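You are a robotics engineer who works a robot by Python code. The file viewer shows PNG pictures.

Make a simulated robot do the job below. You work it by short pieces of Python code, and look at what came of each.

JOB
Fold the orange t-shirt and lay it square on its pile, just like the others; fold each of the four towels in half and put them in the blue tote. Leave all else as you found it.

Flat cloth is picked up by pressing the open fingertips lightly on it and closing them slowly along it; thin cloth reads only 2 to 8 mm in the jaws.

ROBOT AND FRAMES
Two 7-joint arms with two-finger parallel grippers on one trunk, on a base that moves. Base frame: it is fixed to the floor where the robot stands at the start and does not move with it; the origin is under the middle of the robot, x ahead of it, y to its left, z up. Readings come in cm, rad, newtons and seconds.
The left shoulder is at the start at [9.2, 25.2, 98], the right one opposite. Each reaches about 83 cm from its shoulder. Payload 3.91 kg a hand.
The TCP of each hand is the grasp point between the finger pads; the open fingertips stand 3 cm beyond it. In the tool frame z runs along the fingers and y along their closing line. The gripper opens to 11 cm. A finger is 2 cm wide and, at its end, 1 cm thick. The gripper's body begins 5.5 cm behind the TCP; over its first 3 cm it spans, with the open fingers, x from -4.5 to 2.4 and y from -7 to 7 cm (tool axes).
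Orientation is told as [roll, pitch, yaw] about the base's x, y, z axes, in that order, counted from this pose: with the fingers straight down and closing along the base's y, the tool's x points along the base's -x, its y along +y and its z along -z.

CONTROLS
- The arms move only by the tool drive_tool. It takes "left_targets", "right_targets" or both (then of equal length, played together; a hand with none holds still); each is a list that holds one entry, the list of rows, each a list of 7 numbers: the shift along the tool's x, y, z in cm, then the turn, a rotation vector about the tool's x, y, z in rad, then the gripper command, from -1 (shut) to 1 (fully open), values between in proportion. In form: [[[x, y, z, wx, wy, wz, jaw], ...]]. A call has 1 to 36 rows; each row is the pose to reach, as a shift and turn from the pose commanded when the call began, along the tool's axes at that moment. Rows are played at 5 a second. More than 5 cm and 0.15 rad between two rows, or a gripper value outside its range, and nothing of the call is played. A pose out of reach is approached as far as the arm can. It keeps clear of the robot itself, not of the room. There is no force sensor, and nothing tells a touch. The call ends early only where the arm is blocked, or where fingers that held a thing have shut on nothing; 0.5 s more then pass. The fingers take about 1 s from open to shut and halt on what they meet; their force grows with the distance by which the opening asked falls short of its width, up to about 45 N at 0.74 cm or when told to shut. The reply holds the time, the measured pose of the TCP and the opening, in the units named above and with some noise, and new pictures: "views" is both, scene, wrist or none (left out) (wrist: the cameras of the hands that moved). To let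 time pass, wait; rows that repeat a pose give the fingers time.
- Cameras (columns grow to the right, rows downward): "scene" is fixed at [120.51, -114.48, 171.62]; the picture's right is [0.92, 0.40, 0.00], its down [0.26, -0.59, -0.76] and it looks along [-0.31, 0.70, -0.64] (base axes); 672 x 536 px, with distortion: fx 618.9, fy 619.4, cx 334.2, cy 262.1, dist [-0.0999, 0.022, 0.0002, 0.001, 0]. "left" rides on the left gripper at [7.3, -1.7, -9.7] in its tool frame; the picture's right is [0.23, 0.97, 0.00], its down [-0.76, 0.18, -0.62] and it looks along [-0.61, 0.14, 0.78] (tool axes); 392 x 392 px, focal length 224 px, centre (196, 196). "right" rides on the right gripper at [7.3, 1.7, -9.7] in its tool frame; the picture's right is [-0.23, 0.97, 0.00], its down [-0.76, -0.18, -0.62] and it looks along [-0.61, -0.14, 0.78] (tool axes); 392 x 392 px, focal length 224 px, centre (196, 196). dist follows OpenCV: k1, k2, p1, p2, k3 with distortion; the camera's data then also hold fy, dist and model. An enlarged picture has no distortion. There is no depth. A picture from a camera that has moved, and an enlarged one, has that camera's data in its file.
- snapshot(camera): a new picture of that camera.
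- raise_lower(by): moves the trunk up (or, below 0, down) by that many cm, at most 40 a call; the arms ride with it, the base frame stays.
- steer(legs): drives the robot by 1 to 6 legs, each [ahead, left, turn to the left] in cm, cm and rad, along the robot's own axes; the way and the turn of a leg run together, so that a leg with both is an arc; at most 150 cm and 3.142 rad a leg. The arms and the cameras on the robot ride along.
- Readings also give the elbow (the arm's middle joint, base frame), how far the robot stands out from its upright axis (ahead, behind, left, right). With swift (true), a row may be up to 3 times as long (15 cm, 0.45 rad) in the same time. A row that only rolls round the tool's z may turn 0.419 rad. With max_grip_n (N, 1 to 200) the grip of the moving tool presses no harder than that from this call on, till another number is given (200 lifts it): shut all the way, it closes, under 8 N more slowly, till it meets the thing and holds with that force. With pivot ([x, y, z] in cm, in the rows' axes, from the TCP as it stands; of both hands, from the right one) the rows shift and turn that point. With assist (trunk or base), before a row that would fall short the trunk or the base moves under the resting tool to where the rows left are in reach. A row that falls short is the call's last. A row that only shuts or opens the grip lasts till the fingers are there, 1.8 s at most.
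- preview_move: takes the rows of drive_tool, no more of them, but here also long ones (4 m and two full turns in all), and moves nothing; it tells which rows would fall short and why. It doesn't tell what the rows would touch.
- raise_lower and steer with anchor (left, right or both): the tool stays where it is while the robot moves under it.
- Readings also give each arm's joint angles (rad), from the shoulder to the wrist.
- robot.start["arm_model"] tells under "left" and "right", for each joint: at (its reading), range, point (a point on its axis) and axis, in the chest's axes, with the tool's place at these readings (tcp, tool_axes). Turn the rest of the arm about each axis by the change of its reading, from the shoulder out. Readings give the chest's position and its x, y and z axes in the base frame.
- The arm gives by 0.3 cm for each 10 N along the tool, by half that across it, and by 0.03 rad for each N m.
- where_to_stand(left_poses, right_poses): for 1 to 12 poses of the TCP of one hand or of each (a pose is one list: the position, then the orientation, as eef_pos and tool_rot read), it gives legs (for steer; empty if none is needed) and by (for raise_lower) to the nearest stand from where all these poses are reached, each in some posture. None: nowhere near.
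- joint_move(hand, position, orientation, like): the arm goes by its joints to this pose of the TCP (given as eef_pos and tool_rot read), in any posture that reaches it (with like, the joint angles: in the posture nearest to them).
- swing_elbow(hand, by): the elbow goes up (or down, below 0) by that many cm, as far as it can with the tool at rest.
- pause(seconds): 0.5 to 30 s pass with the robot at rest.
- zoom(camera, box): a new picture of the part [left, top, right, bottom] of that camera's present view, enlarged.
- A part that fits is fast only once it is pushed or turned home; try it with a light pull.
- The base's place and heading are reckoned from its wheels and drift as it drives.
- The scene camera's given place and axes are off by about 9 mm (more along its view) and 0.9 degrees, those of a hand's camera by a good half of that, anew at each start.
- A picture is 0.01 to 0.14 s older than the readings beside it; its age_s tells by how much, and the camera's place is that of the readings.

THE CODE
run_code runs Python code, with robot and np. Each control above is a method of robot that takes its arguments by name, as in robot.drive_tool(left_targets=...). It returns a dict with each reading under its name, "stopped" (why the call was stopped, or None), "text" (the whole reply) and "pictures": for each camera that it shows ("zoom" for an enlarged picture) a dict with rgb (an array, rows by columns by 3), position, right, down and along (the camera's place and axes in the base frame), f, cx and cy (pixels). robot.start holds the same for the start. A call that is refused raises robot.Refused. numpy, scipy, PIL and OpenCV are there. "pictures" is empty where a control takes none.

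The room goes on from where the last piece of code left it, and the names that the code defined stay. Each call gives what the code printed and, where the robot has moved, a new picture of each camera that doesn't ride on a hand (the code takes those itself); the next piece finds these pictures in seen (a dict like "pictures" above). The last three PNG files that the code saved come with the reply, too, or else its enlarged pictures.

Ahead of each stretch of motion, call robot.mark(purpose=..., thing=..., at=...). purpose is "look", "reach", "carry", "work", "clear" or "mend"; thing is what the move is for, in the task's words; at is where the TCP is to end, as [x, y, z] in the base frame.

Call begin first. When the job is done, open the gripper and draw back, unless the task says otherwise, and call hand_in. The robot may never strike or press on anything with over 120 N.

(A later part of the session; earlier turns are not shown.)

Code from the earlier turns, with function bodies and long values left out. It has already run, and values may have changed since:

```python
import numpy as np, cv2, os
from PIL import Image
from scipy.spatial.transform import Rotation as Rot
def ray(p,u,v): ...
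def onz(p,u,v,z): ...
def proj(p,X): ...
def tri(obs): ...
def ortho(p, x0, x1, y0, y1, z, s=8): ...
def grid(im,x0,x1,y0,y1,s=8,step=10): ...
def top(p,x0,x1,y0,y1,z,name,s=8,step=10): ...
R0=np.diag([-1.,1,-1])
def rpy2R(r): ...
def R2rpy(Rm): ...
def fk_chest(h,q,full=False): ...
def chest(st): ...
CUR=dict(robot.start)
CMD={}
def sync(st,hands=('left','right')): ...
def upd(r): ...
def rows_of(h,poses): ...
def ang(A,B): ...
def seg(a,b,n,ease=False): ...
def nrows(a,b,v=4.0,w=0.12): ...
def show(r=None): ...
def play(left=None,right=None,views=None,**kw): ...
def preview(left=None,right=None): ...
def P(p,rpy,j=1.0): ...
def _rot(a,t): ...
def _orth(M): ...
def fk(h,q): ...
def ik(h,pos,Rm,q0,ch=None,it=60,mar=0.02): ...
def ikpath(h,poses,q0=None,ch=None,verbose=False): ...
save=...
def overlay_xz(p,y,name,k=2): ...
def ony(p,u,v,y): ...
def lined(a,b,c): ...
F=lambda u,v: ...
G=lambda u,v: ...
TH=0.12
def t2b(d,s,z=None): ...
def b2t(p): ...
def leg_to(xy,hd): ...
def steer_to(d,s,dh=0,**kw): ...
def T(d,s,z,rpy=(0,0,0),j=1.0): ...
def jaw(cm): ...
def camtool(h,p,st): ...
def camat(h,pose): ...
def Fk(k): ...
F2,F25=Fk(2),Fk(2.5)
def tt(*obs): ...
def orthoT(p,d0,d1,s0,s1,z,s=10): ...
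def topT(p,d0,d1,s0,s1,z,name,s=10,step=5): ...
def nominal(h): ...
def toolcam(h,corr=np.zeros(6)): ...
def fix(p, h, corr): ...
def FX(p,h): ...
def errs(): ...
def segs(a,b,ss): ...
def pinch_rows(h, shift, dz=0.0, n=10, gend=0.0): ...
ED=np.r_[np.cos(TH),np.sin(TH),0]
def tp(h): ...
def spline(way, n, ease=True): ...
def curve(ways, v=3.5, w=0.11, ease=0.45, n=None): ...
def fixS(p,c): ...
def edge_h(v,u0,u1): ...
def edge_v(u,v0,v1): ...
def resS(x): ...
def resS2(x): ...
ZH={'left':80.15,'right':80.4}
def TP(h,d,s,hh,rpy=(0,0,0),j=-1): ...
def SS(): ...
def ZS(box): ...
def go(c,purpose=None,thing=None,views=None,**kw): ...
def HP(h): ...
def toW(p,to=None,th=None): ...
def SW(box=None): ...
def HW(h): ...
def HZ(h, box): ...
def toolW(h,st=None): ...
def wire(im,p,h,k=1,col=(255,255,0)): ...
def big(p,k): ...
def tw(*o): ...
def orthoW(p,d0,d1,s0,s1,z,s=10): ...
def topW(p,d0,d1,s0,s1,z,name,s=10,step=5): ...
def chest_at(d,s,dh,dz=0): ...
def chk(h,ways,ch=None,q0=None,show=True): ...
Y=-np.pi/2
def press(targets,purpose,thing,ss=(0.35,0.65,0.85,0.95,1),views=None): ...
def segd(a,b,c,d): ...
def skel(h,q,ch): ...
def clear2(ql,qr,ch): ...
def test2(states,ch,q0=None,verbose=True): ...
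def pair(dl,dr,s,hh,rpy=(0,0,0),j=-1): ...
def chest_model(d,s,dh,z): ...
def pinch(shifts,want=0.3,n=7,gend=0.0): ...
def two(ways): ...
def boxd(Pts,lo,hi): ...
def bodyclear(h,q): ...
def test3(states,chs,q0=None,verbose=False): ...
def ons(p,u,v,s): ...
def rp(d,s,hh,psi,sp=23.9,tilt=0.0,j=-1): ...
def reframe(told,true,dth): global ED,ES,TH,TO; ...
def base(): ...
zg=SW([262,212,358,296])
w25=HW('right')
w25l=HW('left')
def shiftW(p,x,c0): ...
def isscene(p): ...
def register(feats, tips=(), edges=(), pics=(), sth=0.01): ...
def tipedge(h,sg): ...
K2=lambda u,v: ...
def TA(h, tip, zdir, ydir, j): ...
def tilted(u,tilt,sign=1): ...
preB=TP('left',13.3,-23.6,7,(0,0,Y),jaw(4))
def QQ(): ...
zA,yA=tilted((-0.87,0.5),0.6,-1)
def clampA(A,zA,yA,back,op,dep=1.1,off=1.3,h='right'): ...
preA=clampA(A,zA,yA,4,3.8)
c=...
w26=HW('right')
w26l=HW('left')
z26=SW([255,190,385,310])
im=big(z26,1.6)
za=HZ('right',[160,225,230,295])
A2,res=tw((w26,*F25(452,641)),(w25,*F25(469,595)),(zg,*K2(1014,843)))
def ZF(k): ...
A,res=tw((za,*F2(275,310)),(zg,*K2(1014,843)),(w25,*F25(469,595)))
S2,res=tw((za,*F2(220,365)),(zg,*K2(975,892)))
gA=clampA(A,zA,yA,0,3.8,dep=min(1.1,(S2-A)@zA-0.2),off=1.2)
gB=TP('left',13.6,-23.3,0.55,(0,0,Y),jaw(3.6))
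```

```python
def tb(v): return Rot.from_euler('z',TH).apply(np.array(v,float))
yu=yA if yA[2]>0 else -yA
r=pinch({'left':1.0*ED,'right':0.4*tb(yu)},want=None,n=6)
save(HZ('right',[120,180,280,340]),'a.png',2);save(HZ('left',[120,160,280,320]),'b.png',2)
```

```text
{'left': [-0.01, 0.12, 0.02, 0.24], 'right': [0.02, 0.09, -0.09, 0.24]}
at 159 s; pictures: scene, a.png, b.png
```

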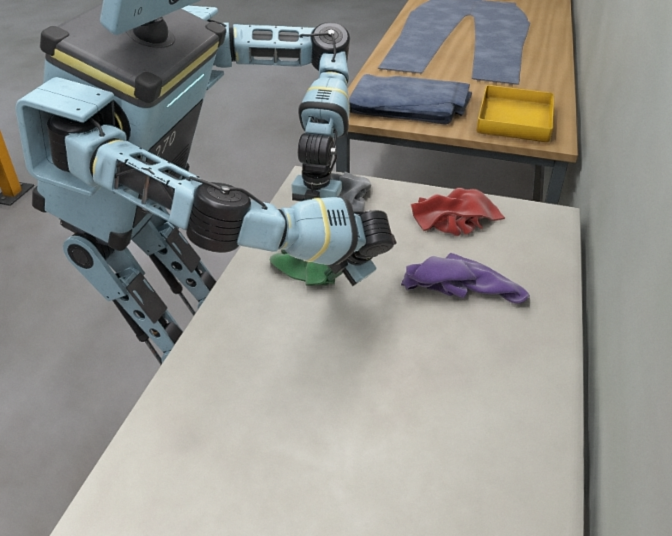

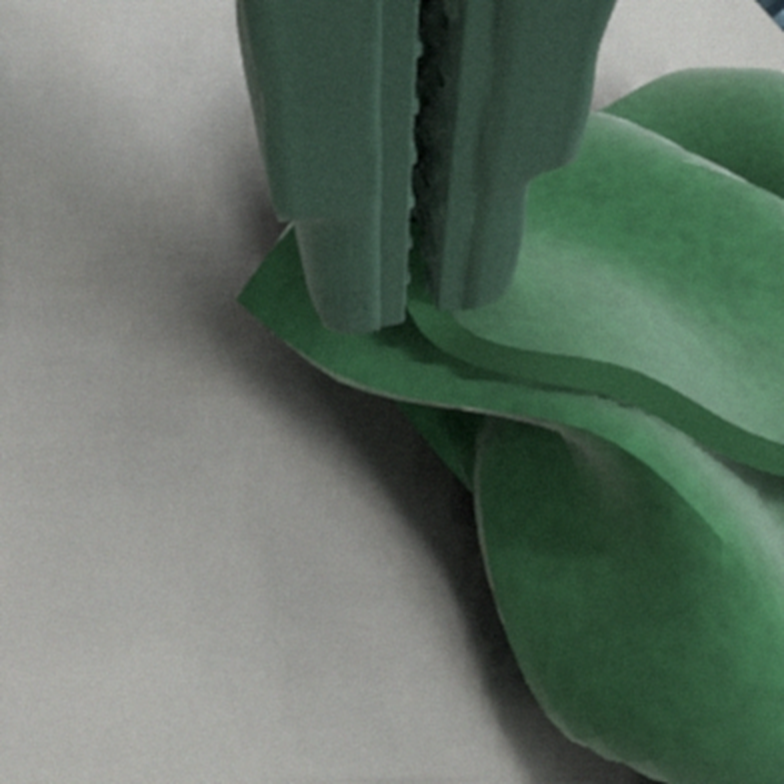

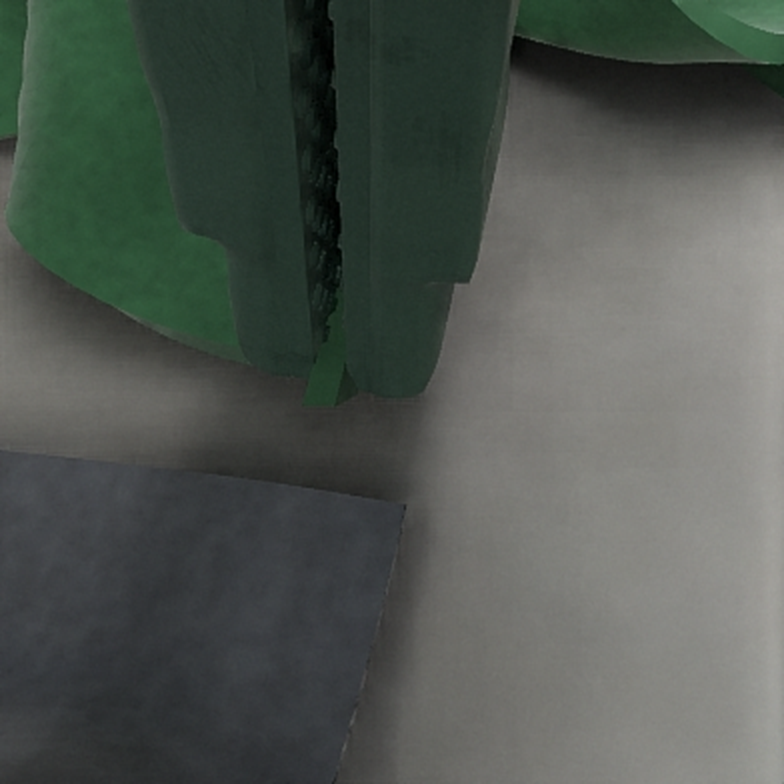

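```python
def HH(h,d,s,hh,fw=0.0,lean=0.0,psi=0.0,j=-1,yaw=Y):
    # fingertip at (d,s,hh); fw: fingers point away from the robot; lean>0: wrist leans outward
    sg=-1 if h=='left' else 1
    Rt=Rot.from_euler('z',psi)*Rot.from_euler('y',-fw)*Rot.from_euler('x',sg*lean)*Rot.from_euler('z',yaw)
    Rm=Rot.from_euler('z',TH).as_matrix()@Rt.as_matrix()@R0
    return (t2b(d,s,ZH[h]+hh)-3*Rm[:,2],Rm,float(j))
print(b2t(HH('left',0,0,0,0,0.5)[0]),b2t(HH('right',0,0,0,0.5,0.5)[0]))
def tip(h):
    p,Rm,_=CMD[h]; return b2t(p+3*Rm[:,2])
print(tip('left'),tip('right'))
wl=[HH('left',15.5,-24.5,8,0,0,0.2),HH('left',20,-28,26,0.2,0,0.1),HH('left',26,-31,48,0.6,0)]
wr=[HH('right',22,-44,10,-0.25,0.3,0.1),HH('right',22.5,-49,26,0.15,0.35,0.05),HH('right',26,-52.5,47.8,0.6,0.35)]
print(test3([(CMD['left'],CMD['right'])]+list(zip(wl,wr)),chest(CUR),QQ(),True)[:4])
r=go(curve({'left':wl,'right':wr},v=3.6,w=0.12,ease=0.5),'work','green towel')
w27l=HW('left');save(w27l,'b.png',2); z27=SW([180,20,500,380]); save(z27,'c.png',1.6,False)
```

```text
[ 0.    1.44 82.78] [-1.26 -1.44 82.71]
[ 14.6 -23.3  80.7] [ 23.44 -41.77  82.72]
0 err 0.00 clear 13.1 body 17.8 [ 1.95  0.42 -2.03  1.89  1.4  -1.13 -0.06] [ 1.79  0.32 -1.84  1.03 -0.98  1.44 -0.45]
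1 err 0.00 clear 10.0 body 16.0 [ 2.07  0.42 -1.93  1.93  1.55 -1.24  0.11] [ 1.96  0.58 -1.78  1.55 -1.17  1.3  -0.75]
2 err 0.00 clear 9.9 body 14.0 [ 2.36  0.34 -1.73  1.83  1.73 -1.45 -0.02] [ 2.26  0.89 -1.67  1.91 -1.27  1.26 -0.63]
3 err 0.00 clear 10.4 body 8.3 [ 2.62  0.22 -1.53  1.5   1.62 -1.62 -0.3 ] [ 2.56  0.91 -1.49  1.79 -1.33  1.38 -0.7 ]
(np.float64(0.00015134875380155564), np.float64(9.873647765111972), np.float64(8.321520193617976), np.float64(0.386484133210349))
{'left': [0.02, 0.07, -0.05, 0.24], 'right': [0.05, -0.01, -0.02, 0.24]}
at 163 s; pictures: scene, b.png, c.png
```

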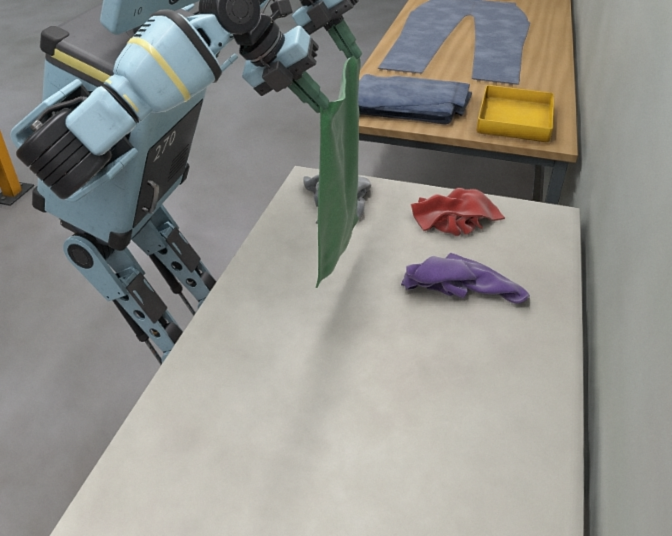

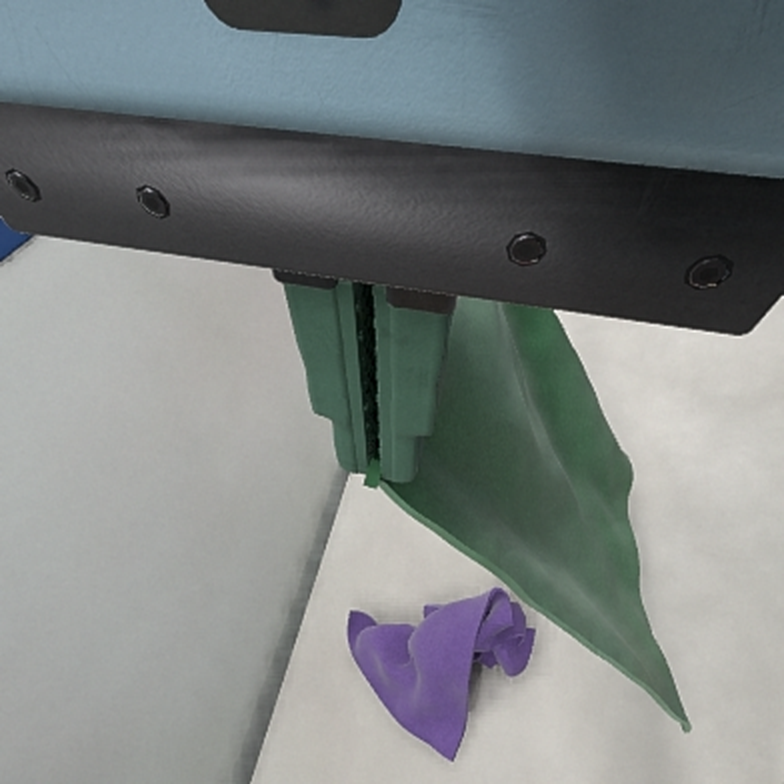

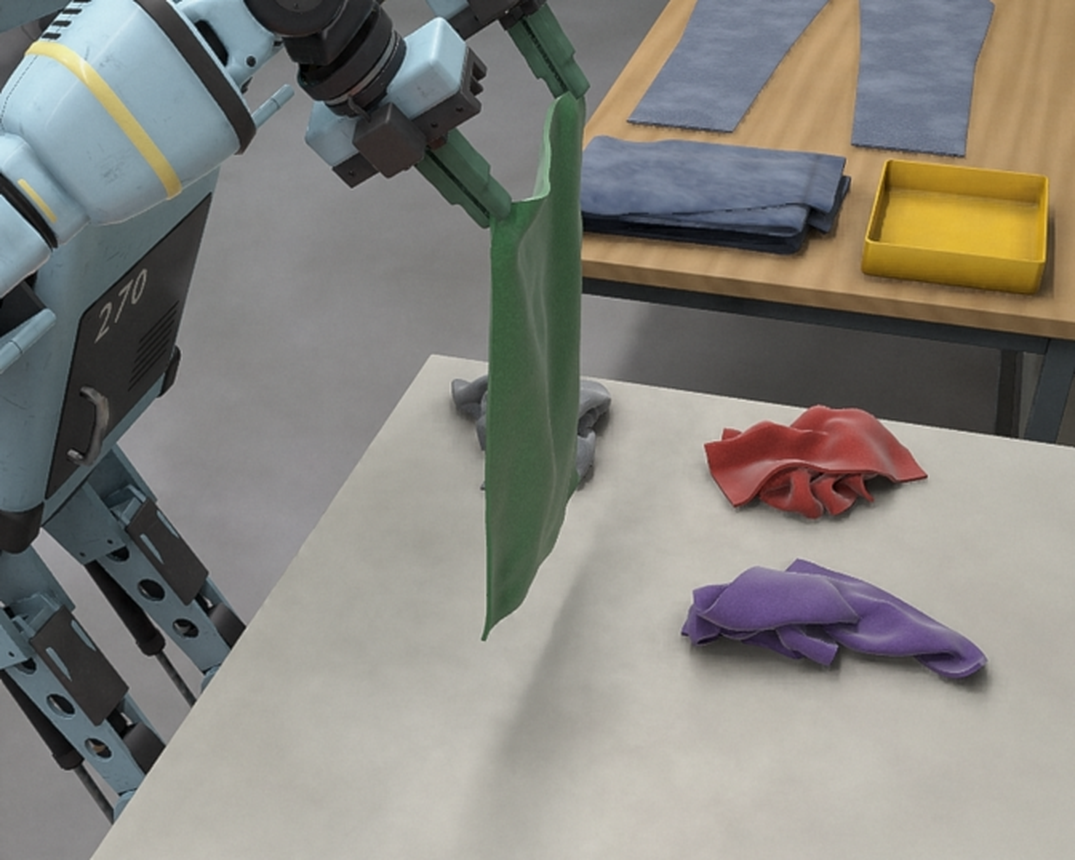

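```python
K16=lambda u,v:(u/1.6,v/1.6)
print('right bottom',tw((z27,*K16(484,640)),(w27l,*F2(632,472))))
print('left bottom',tw((z27,*K16(578,487)),(w27l,*F2(688,729))))
print('top edge mid',ons(z27,*K16(540,195),-44))
```

```text
right bottom (array([ 24.6 , -52.96,  88.49]), array([0.56, 0.56]))
left bottom (array([ 24.74, -29.28,  88.43]), array([1.35, 1.35]))
top edge mid [ 26.57 -44.   125.81]
at 163 s; pictures: none, as the robot has not moved
```

```python
def hp(d,s,hh,fw=0.0,sp=22.1,ll=0.0,lr=0.3,j=-1,psi=0.0):
    e=np.array([-np.sin(psi),np.cos(psi)])*sp/2
    return (HH('left',d+e[0],s+e[1],hh,fw,ll,psi,j),HH('right',d-e[0],s-e[1],hh-0.2,fw,lr,psi,j))
ch=chest_model(-41,-72,0,118.5)
plan=[hp(11,-82,48,0.6),hp(-1,-75,44,0.15),hp(-5,-72,34,0.0),hp(8,-72,28,0.3),hp(20,-72,21,0.5),hp(29,-72,15,0.7),hp(16,-72,18,0.7),hp(4,-72,10,0.9),hp(-2.7,-72,1.6,1.15),hp(-4.7,-72,0.5,1.25,lr=0.1)]
print(test3(plan,ch,QQ(),True)[:4])
```

```text
0 err 0.00 clear 10.6 body 8.0 [ 2.62  0.22 -1.52  1.51  1.62 -1.64 -0.28] [ 2.56  0.9  -1.47  1.79 -1.36  1.44 -0.68]
1 err 0.00 clear 10.6 body 7.1 [ 2.64  0.45 -1.51  1.75  2.1  -1.76 -0.2 ] [ 2.56  0.79 -1.42  1.91 -1.    1.6  -0.33]
2 err 0.00 clear 10.6 body 8.3 [ 2.53  0.59 -1.6   2.05  2.12 -1.61 -0.11] [ 2.42  0.79 -1.5   2.14 -1.03  1.43 -0.18]
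3 err 0.00 clear 10.6 body 13.5 [ 2.41  0.55 -1.74  1.93  1.65 -1.44 -0.21] [ 2.28  0.75 -1.62  2.   -1.48  1.24 -0.34]
4 err 0.00 clear 10.6 body 16.8 [ 2.24  0.46 -1.86  1.67  1.32 -1.21 -0.29] [ 2.11  0.65 -1.71  1.72 -1.77  1.   -0.49]
5 err 0.00 clear 10.6 body 19.0 [ 2.08  0.36 -1.93  1.4   1.03 -0.98 -0.26] [ 1.96  0.53 -1.76  1.44 -2.01  0.74 -0.53]
6 err 0.00 clear 10.6 body 15.3 [ 2.2   0.53 -1.94  1.98  0.93 -1.23  0.07] [ 2.03  0.75 -1.76  2.02 -2.24  0.97 -0.16]
7 err 2.78 clear 10.6 body 8.6 [ 1.96  0.48 -2.11  2.36  0.35 -1.63  0.53] [ 1.34  0.88 -1.41  2.4  -2.84  1.24 -0.14]
8 err 1.85 clear 10.6 body -6.5 [ 1.45  0.44 -2.2   2.25 -0.36 -1.92  0.48] [-0.26 -0.3  -0.12  2.3  -2.74  0.65 -2.23]
9 err 0.00 clear 8.0 body -6.5 [ 1.19  0.5  -2.07  2.19 -0.68 -1.89  0.3 ] [-0.4  -0.38 -0.21  2.22 -2.84  0.26 -2.29]
(np.float64(2.779317727648636), np.float64(7.9899071609832575), np.float64(-6.5), np.float64(0.01857000000000003))
at 163 s; pictures: none, as the robot has not moved
```

```python
def rel_preview(plan,stand):
    # preview a plan meant for another stand, from the present one
    b=base(); x,y,hd=CUR['robot x, y, heading']; B=t2b(stand[0],stand[1]); dth=hd-(TH+stand[2])
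    Rz=Rot.from_euler('z',dth).as_matrix()
    f=lambda p:(Rz@(p[0]-np.r_[B,0])+[x,y,0],Rz@p[1],p[2])
    return robot.preview_move(left_targets=[rows_of('left',[f(w[0]) for w in plan])],right_targets=[rows_of('right',[f(w[1]) for w in plan])])['text']
def mkplan(t,ll,lr): return [hp(-1,-75,44,0.15),hp(-5,-72,34,0.0),hp(8,-72,28,0.3),hp(20,-72,21,0.6),hp(28,-72,16,0.8),hp(16,-72,18,0.7),hp(4,-72,10,0.75,ll=ll,lr=lr),hp(-2.7,-72,1.6,t,ll=ll,lr=lr),hp(-4.7,-72,0,t,ll=ll,lr=lr),hp(-2.4,-72,0,t,ll=ll,lr=lr),hp(3,-72,14,0.6),hp(12,-72,28,0.4)]
for D in(-41,-45,-49):
    for t,ll,lr in((0.8,0,0.3),(1.0,0,0.3),(1.0,0.3,0.5),(1.2,0.3,0.5),(0.9,0,0)):
        pl_=mkplan(t,ll,lr)
        print(D,t,ll,lr,np.round(test3(pl_,chest_model(D,-72,0,118.5),QQ())[:4],2),rel_preview(pl_,(D,-72,0))[:170])
```

```text
-41 0.8 0 0.3 [ 5.43 10.62 -6.5   0.02] right hand would fall short: row 8, 9, 10, 11 (row 8: joint 5 at its end (1 is at the shoulder); short by 8.9 cm and 0.035 rad; another posture of the arm reaches the las
-41 1.0 0 0.3 [ 5.   10.62 -6.5   0.02] right hand would fall short: row 8, 9, 10, 11 (row 8: joint 5 at its end (1 is at the shoulder); short by 10.3 cm and 0.227 rad; another posture of the arm reaches the la
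-41 1.0 0.3 0.5 [ 0.24 10.62 -4.82  0.06] right hand would fall short: row 11, 12 (row 11: the arm would meet the robot's body; short by 11.3 cm and 0.314 rad; another posture of the arm reaches the last pose; wi
-41 1.2 0.3 0.5 [ 0.58 10.62 -3.21  0.05] right hand would fall short: row 11, 12 (row 11: the arm would meet the robot's body; short by 10.7 cm and 0.401 rad; another posture of the arm reaches the last pose; wi
-41 0.9 0 0 [0.41 6.36 4.41 0.08] every row is in reach
-45 0.8 0 0.3 [ 4.71 10.62 -6.5   0.02] right hand would fall short: row 8, 9, 10, 11 (row 8: joint 5 at its end (1 is at the shoulder); short by 7.0 cm and 0.035 rad; another posture of the arm reaches the las
-45 1.0 0 0.3 [ 3.61 10.62 -6.5   0.02] right hand would fall short: row 8, 9, 10, 11 (row 8: joint 5 at its end (1 is at the shoulder); short by 9.2 cm and 0.209 rad; another posture of the arm reaches the las
-45 1.0 0.3 0.5 [ 0.05 10.62  3.21  0.18] right hand would fall short: row 11 (row 11: joint 5 at its end (1 is at the shoulder); short by 10.4 cm and 0.297 rad; another posture of the arm reaches the last pose; 
-45 1.2 0.3 0.5 [ 0.   10.62 -2.28  0.17] right hand would fall short: row 11, 12 (row 11: the arm would meet the robot's body; short by 10.4 cm and 0.401 rad; another posture of the arm reaches the last pose; wi
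-45 0.9 0 0 [0.31 6.42 8.1  0.19] every row is in reach
-49 0.8 0 0.3 [ 5.13 10.62  8.46  0.28] right hand would fall short: row 8, 9, 10, 11 (row 8: joint 5 at its end (1 is at the shoulder); short by 4.8 cm and 0.035 rad; another posture of the arm reaches the las
-49 1.0 0 0.3 [ 3.82 10.62 -6.5   0.02] right hand would fall short: row 8, 9, 10, 11 (row 8: joint 5 at its end (1 is at the shoulder); short by 8.1 cm and 0.192 rad; another posture of the arm reaches the las
-49 1.0 0.3 0.5 [ 0.   10.62  5.92  0.27] every row is in reach
-49 1.2 0.3 0.5 [ 0.   10.62 -1.15  0.28] right hand would fall short: row 11 (row 11: joint 5 at its end (1 is at the shoulder); short by 9.8 cm and 0.367 rad; another posture of the arm reaches the last pose; w
-49 0.9 0 0 [ 0.16  6.52 11.48  0.28] every row is in reach
at 164 s; pictures: scene
```

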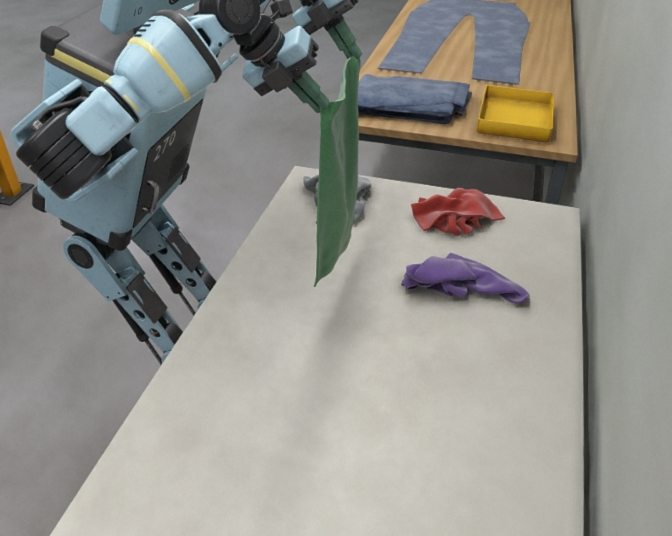

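```python
robot.mark(purpose='carry',thing='green towel',at=list(map(float,t2b(6,-82,130))))
r=steer_to(-47,-72,0); print(tip('left'),tip('right'))
ways=[hp(-2,-76,45,0.3),hp(-5.5,-72.5,34.5,0.1),hp(6,-72,28.5,0.35),hp(18,-72,22,0.6,lr=0.25),hp(26,-72,16.5,0.8,lr=0.2)]
r=go(curve(two(ways),v=3.4,w=0.12,ease=0.45),'work','green towel')
w28l=HW('left');w28=HW('right');save(w28l,'b.png',2);save(w28,'a.png',2); z28=SW([60,220,380,520]); im=big(z28,1.6); wire(im,z28,'left',1.6);wire(im,z28,'right',1.6); Image.fromarray(im).save('c.png')
```

```text
base in table frame [-46.65 -72.81] 0.011773023999477272
[  5.8  -71.07 128.09] [  5.82 -92.61 128.13]
{'left': [0.02, -0.04, -0.07, 0.24], 'right': [-0.0, 0.13, 0.03, 0.24]}
at 173 s; pictures: scene, b.png, a.png, c.png
```

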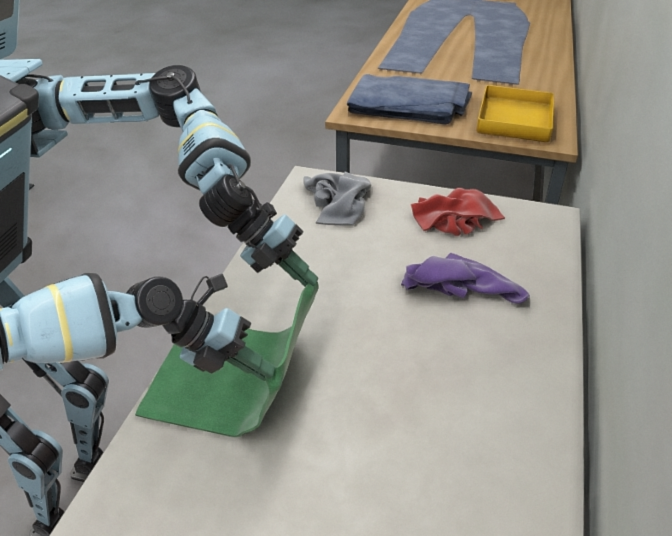

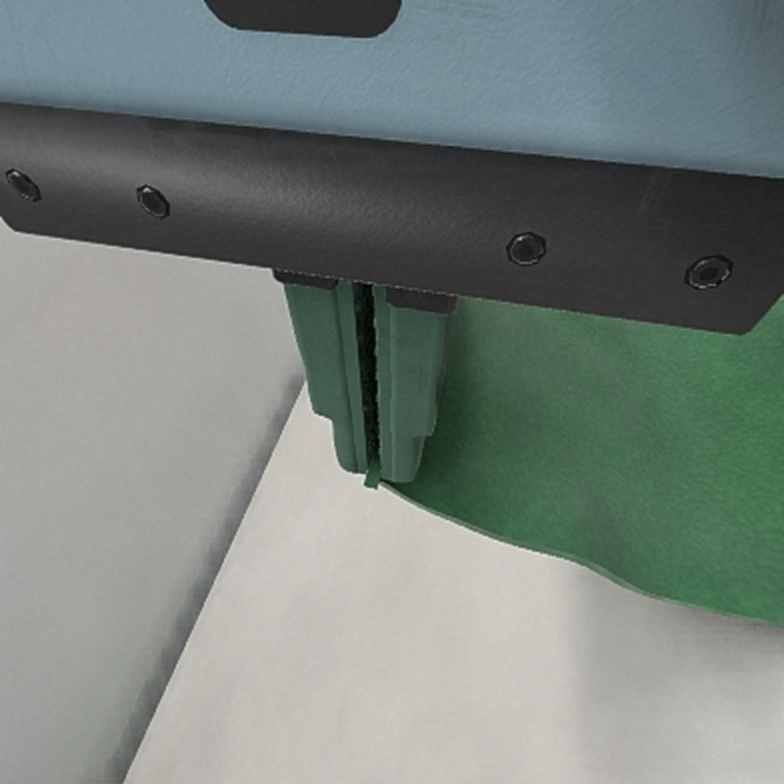

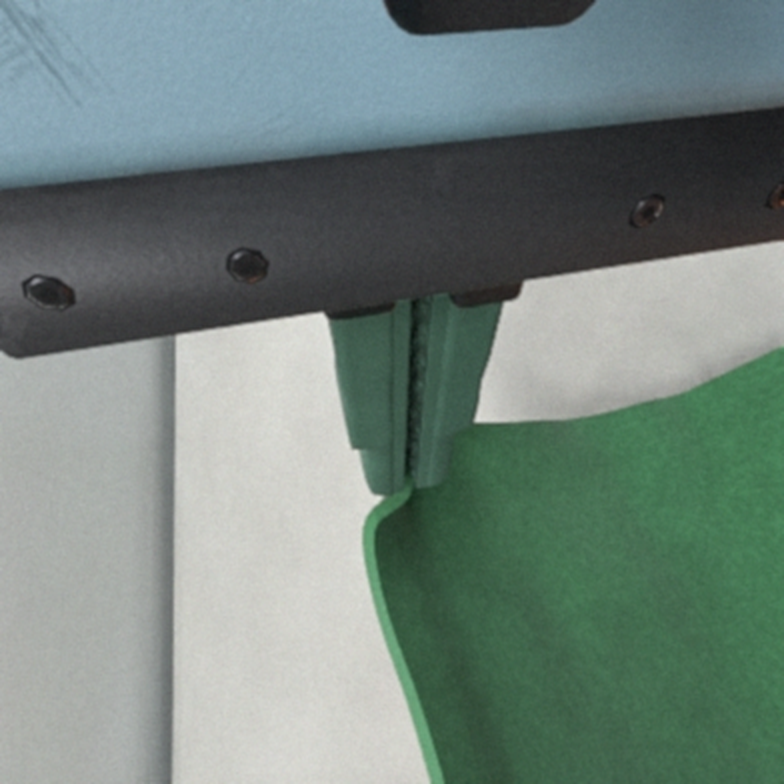

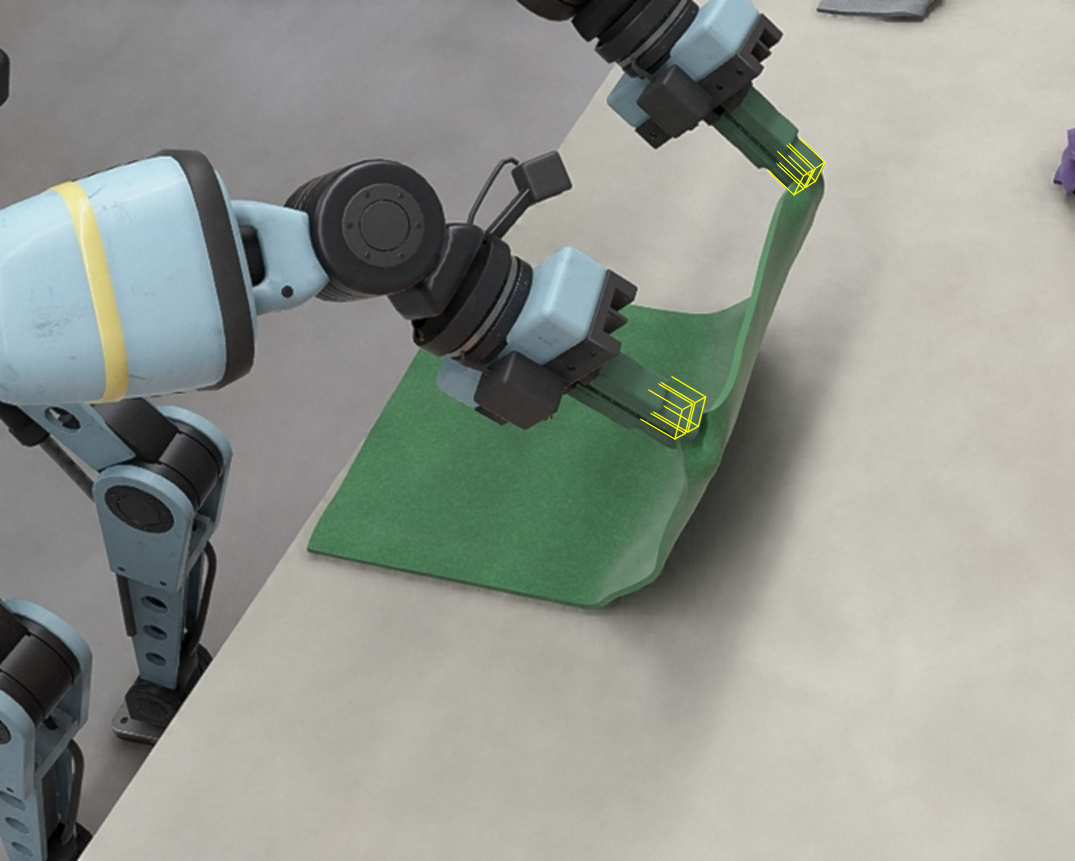

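```python
import inspect
show()
```

```text
left [ 79.24 -36.6   98.67] [ 0.8   0.   -1.45] gap 0.24 err [ 0.02 -0.03 -0.07] q [ 2.04  0.34 -1.89  1.33  0.92 -0.94 -0.26] elb [ 43.09 -18.7  119.6 ]
right [ 82.19 -58.94  98.78] [ 0.81  0.14 -1.29] gap 0.24 err [-0.02  0.12  0.03] q [ 2.02  0.45 -1.85  1.38 -2.16  0.75 -0.36] elb [ 52.12 -88.91 118.98]
t 172.8 base [10.86, -57.49, 0.142] chest [14.11, -56.95, 118.76] stopped None
at 173 s; pictures: none, as the robot has not moved
```

```python
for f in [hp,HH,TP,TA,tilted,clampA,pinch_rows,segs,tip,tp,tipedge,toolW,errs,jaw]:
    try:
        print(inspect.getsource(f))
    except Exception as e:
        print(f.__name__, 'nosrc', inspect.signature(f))
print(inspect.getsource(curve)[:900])
sc=SW(); save(sc,'sc.png',2,False)
w29=HW('right'); w29l=HW('left')
save(w29,'w29.png',2); save(w29l,'w29l.png',2)
```

```text
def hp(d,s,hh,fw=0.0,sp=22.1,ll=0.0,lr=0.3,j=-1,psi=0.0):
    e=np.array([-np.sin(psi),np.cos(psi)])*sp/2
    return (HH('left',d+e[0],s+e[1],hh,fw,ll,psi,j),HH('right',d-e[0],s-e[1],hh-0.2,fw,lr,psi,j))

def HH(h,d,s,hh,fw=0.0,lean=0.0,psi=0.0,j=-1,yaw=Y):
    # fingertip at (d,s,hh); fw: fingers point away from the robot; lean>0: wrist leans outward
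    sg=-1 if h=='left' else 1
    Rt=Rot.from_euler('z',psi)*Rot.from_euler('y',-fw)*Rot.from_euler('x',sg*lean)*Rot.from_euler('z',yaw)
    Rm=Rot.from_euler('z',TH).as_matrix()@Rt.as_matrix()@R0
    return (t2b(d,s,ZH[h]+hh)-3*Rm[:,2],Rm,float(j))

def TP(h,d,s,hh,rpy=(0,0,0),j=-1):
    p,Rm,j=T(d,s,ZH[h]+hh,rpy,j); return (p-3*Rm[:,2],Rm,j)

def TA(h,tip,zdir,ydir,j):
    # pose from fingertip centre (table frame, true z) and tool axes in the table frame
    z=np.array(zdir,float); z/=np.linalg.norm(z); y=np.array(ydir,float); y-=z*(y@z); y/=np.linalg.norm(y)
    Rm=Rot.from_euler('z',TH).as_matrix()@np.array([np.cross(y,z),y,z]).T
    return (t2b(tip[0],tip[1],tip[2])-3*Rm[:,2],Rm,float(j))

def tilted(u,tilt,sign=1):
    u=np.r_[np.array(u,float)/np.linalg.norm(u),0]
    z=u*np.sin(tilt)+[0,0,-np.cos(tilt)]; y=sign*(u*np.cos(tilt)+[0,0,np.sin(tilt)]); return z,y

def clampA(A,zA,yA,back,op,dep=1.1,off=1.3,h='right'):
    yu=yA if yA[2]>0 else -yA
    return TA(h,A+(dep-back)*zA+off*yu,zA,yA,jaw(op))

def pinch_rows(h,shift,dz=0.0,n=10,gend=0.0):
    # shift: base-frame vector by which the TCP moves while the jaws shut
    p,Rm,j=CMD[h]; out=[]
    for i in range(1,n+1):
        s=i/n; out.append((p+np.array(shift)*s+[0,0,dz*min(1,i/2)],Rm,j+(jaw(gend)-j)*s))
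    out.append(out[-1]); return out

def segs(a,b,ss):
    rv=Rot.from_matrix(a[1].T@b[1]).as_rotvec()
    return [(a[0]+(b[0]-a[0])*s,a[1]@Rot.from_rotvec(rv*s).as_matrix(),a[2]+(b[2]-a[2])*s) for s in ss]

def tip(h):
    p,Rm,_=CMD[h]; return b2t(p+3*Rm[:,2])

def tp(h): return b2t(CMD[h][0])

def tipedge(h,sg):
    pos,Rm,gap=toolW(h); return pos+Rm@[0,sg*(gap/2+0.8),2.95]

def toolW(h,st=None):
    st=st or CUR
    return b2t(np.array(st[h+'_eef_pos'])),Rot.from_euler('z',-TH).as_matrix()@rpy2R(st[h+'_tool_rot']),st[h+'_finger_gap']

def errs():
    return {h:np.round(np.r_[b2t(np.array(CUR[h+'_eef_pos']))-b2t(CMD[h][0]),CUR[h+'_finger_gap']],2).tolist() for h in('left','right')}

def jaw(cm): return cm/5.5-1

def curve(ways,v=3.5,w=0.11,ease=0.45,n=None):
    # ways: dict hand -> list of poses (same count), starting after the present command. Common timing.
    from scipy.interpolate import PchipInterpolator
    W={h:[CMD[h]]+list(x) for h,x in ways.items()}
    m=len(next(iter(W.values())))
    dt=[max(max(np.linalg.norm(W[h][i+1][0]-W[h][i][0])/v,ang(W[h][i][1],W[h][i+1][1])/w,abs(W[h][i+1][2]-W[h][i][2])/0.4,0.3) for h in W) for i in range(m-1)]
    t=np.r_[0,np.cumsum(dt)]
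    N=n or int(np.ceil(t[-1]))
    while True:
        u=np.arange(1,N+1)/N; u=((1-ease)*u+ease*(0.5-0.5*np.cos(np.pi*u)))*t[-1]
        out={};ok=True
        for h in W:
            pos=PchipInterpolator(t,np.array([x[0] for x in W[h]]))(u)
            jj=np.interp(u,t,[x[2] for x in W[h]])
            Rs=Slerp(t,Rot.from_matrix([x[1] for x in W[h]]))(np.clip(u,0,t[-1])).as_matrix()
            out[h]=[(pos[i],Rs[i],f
at 173 s; pictures: sc.png, w29.png, w29l.png
```

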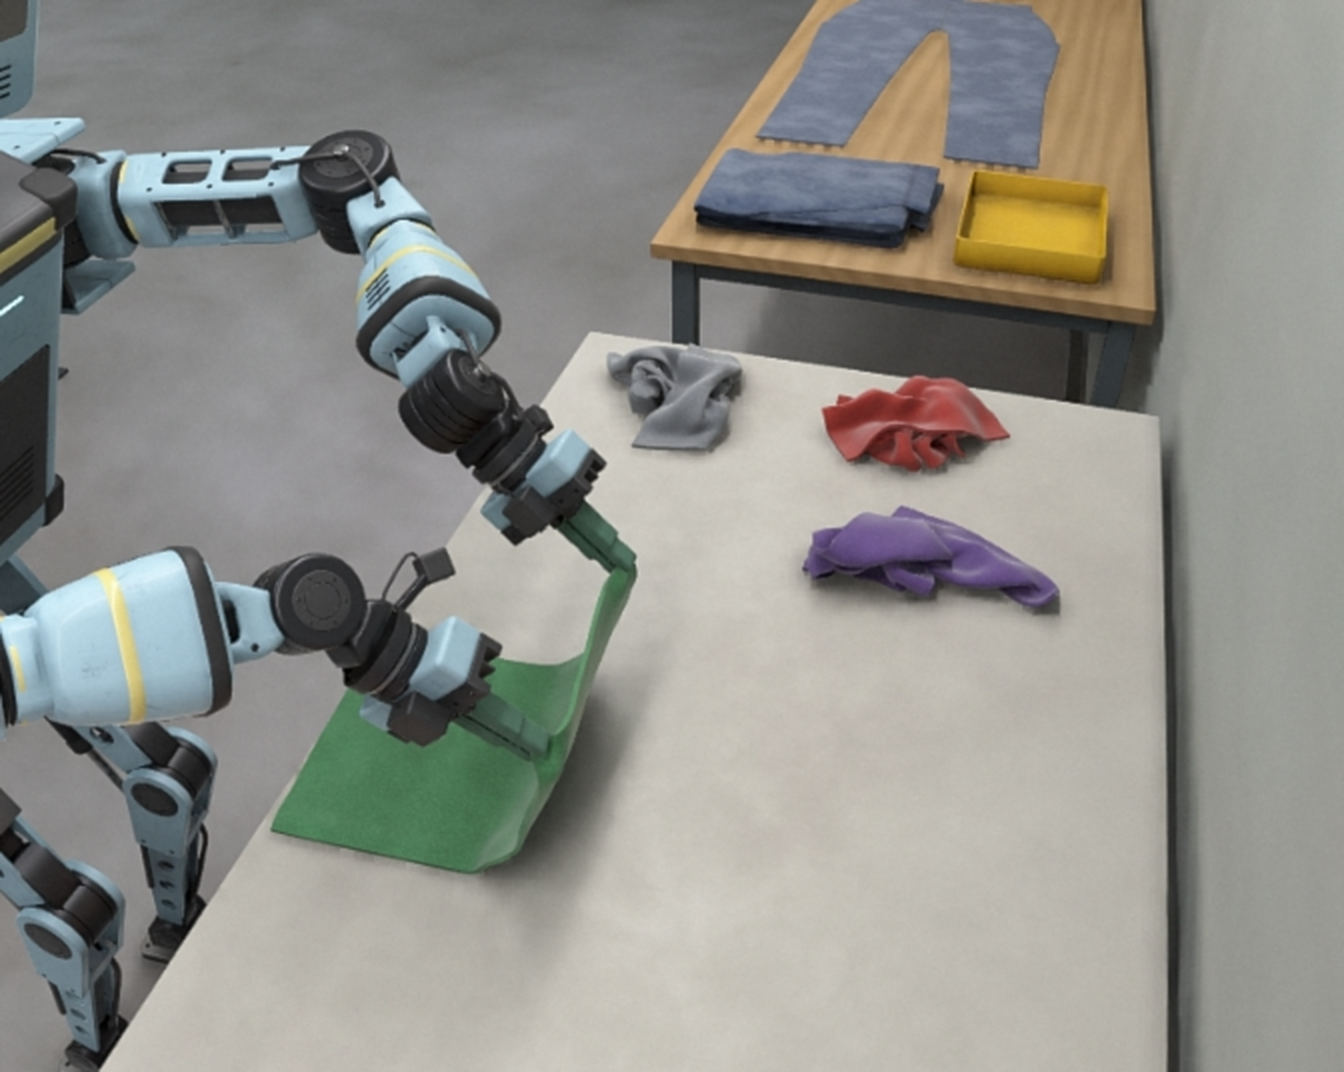

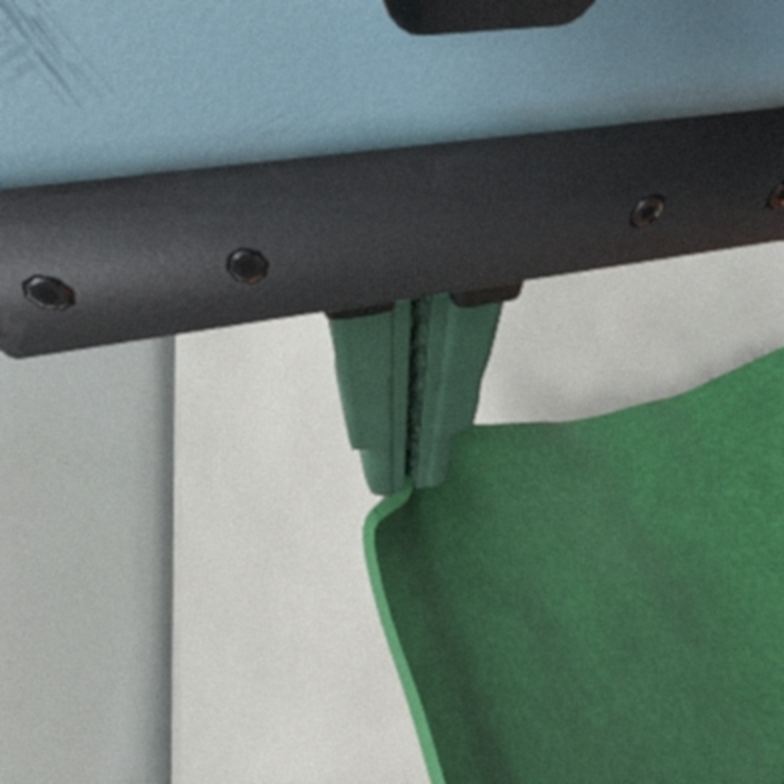

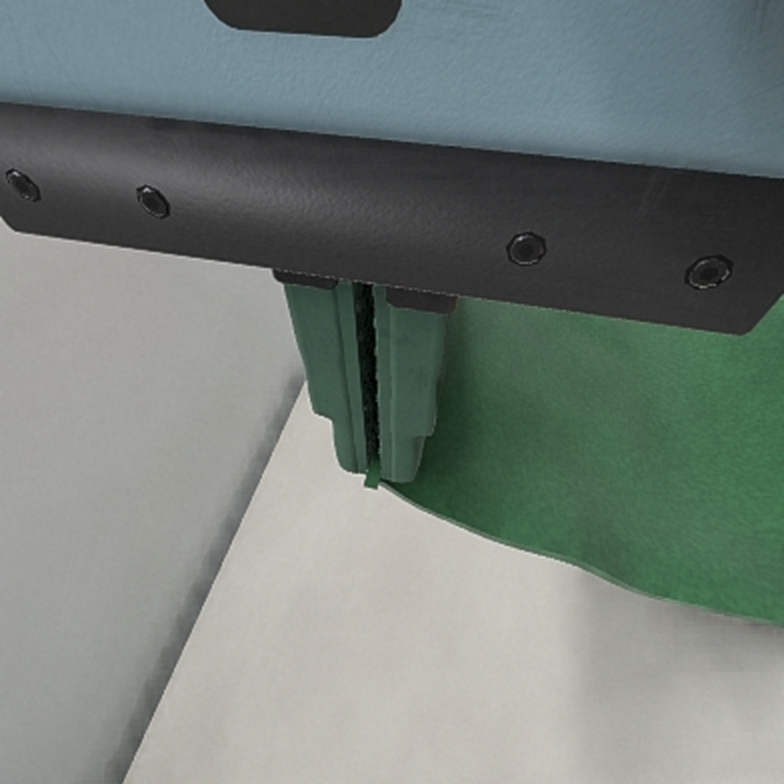

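```python
z29=SW([120,300,300,450]); save(z29,'z29.png',1.6,False)
print(z29['rgb'].shape)
topW(z29,-8,35,-95,-50,80.2,'t29.png',16)
for uv in [(272,829),(345,692),(478,872),(500,659),(575,662)]:
    print(uv,onz(sc,*K2(*uv),80.25))
for uv in [(200,935),(120,1045),(420,570)]:
    print('edge',uv,onz(sc,*K2(*uv),80))
```

```text
(538, 672, 3)
(272, 829) [ -0.27 -87.12  80.25]
(345, 692) [ -1.89 -69.68  80.25]
(478, 872) [ 19.8  -85.85  80.25]
(500, 659) [ 11.56 -60.8   80.25]
(575, 662) [ 19.23 -59.01  80.25]
edge (200, 935) [ -0.7 -98.8  80. ]
edge (120, 1045) [  -1.41 -109.7    80.  ]
edge (420, 570) [ -2.8  -50.02  80.  ]
at 173 s; pictures: z29.png, t29.png
```

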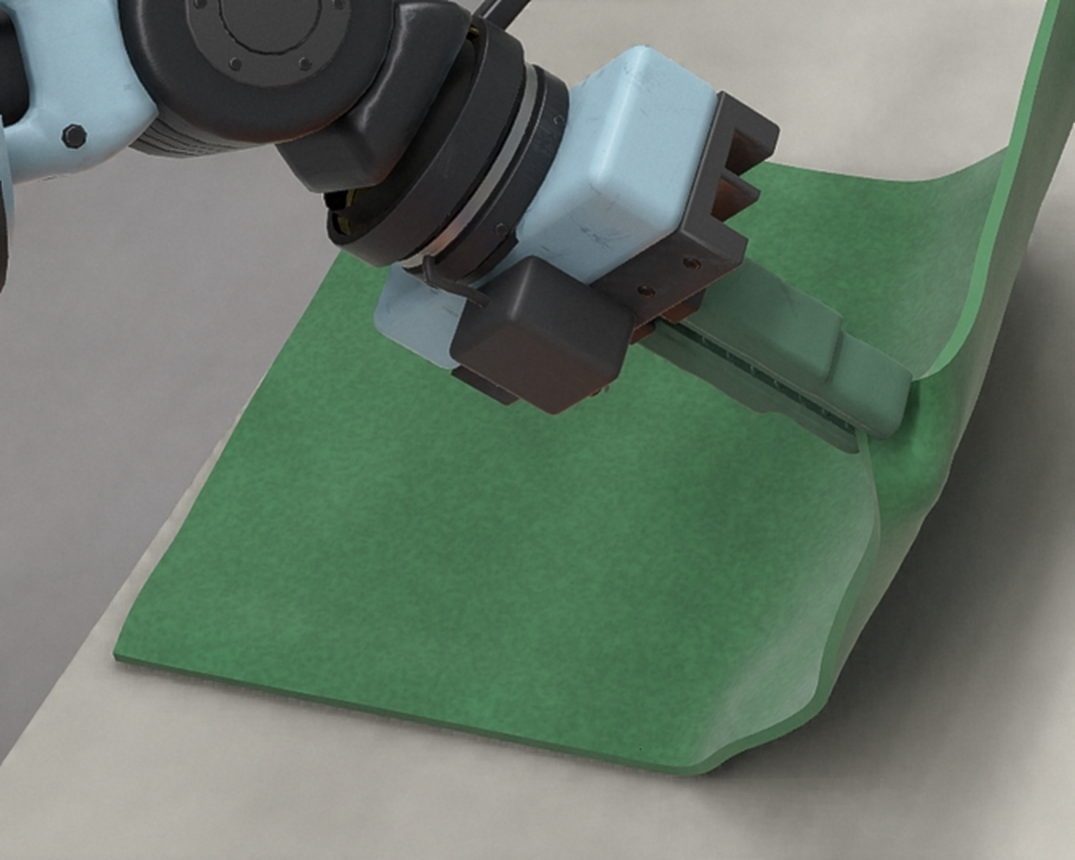

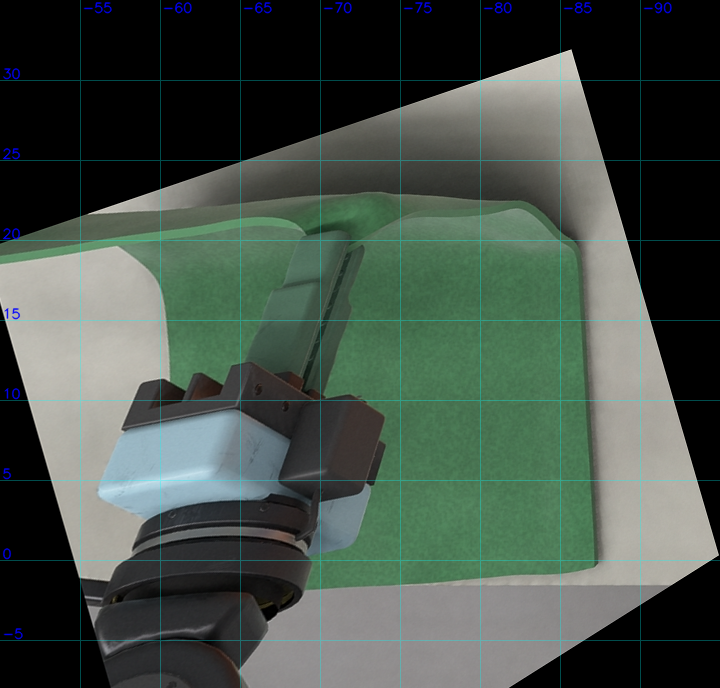

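```python
ways=[hp(16.5,-72.4,17.3,0.85,lr=0.1,psi=0.03),hp(6.5,-73.1,12,0.9,lr=0.0,psi=0.06),hp(1.8,-73.5,6.3,0.9,lr=0,psi=0.06),hp(-0.3,-73.6,1.9,0.9,lr=0,psi=0.06)]
c=curve(two(ways),v=2.6)
print(len(c['left']))
r=go(c,'work','green towel')
z30=SW([100,290,310,458]); im=big(z30,1.6); wire(im,z30,'right',1.6); wire(im,z30,'left',1.6); Image.fromarray(im).save('z30.png')
w30=HW('right'); w30l=HW('left'); save(w30,'w30.png',2); save(w30l,'w30l.png',2)
```

```text
14
NOT MOVED: right hand would fall short: row 14 (row 14: joint 3, 5 at its end (1 is at the shoulder); short by 0.9 cm and 0.017 rad; another posture of the arm reaches the last pose; with assist the robot looks for a place from which the rows are in reach)
Traceback (most recent call last):
  File "code91", line 5, in <module>
    r=go(c,'work','green towel')
  File "code27", line 7, in go
    print('NOT MOVED:',r['text']); raise RuntimeError('short')
                                   ^^^^^^^^^^^^^^^^^^^^^^^^^^^
RuntimeError: short
at 173 s; pictures: scene
```

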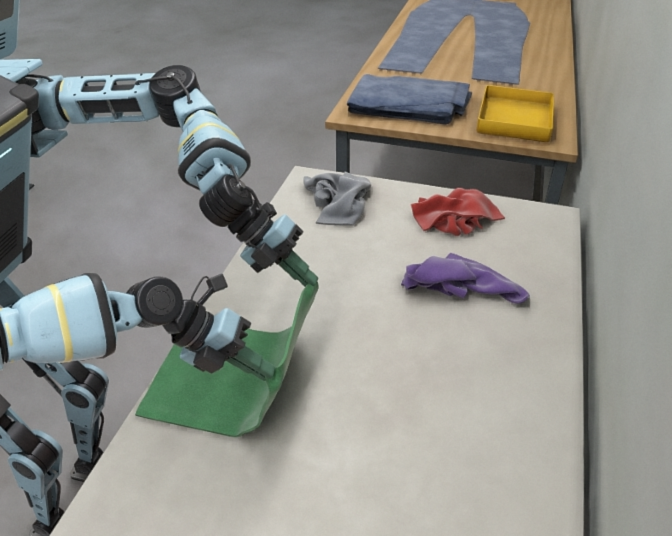

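```python
def hp2(d,s,hh,fw,psi,pr=0.0,lr=0.0,j=-1,sp=22.1,pl=0.0,ll=0.0):
    e=np.array([-np.sin(psi),np.cos(psi)])*sp/2
    return (HH('left',d+e[0],s+e[1],hh,fw,ll,psi+pl,j),HH('right',d-e[0],s-e[1],hh-0.2,fw,lr,psi+pr,j))
def pv(c):
    return robot.preview_move(**{h+'_targets':[rows_of(h,x if len(x)<=36 else [x[i] for i in np.round(np.linspace(0,len(x)-1,36)).astype(int)])] for h,x in c.items()})['text']
for fw,pr,lr in [(0.9,-0.06,0),(0.8,0,0),(0.8,-0.06,0),(0.7,0,0),(0.8,0.1,0),(0.8,0,-0.1),(0.9,0,-0.15),(0.8,-0.15,0)]:
    ways=[hp2(16.5,-72.4,17.3,0.8,0.03,pr/2,0.1+lr/2),hp2(6.5,-73.1,12,fw,0.06,pr,lr),hp2(1.8,-73.5,6.3,fw,0.06,pr,lr),hp2(-0.3,-73.6,1.9,fw,0.06,pr,lr),hp2(-3.3,-73.8,3.5,fw,0.06,pr,lr)]
    print(fw,pr,lr,pv(curve(two(ways),v=2.6))[:200])
```

```text
0.9 -0.06 0 every row is in reach
0.8 0 0 every row is in reach
0.8 -0.06 0 every row is in reach
0.7 0 0 every row is in reach
0.8 0.1 0 right hand would fall short: row 13, 14 (row 13: joint 3, 5 at its end (1 is at the shoulder); short by 1.2 cm and 0.0 rad; another posture of the arm reaches the last pose; with assist the robot look
0.8 0 -0.1 every row is in reach
0.9 0 -0.15 every row is in reach
0.8 -0.15 0 every row is in reach
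at 173 s; pictures: scene
```

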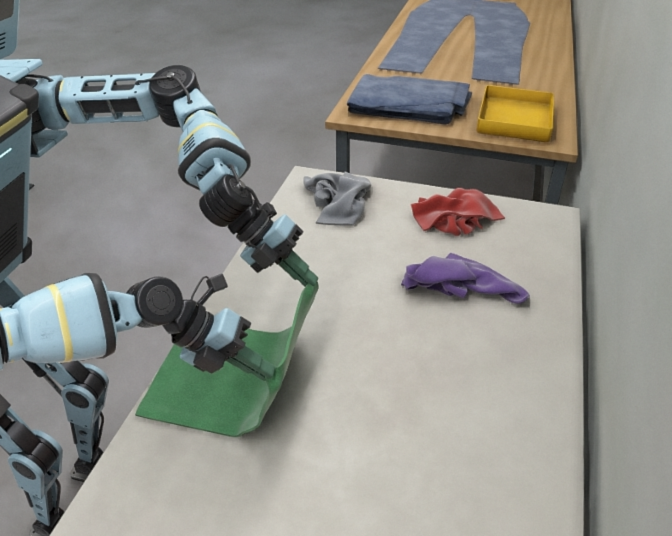

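```python
fw,pr,lr=0.87,-0.06,0.0
ways=[hp2(16.5,-72.4,17.3,0.82,0.03,pr/2,0.1),hp2(6.5,-73.1,12,fw,0.06,pr,lr),hp2(1.8,-73.5,6.3,fw,0.06,pr,lr),hp2(-0.3,-73.6,1.9,fw,0.06,pr,lr)]
c=curve(two(ways),v=2.6)
r=go(c,'work','green towel')
z30=SW([100,290,310,458]); im=big(z30,1.6); wire(im,z30,'right',1.6); wire(im,z30,'left',1.6); Image.fromarray(im).save('z30.png')
w30=HW('right'); w30l=HW('left'); save(w30,'w30.png',2); save(w30l,'w30l.png',2)
```

```text
{'left': [-0.0, 0.03, 0.01, 0.24], 'right': [-0.02, 0.07, -0.0, 0.24]}
at 177 s; pictures: scene, z30.png, w30.png, w30l.png
```

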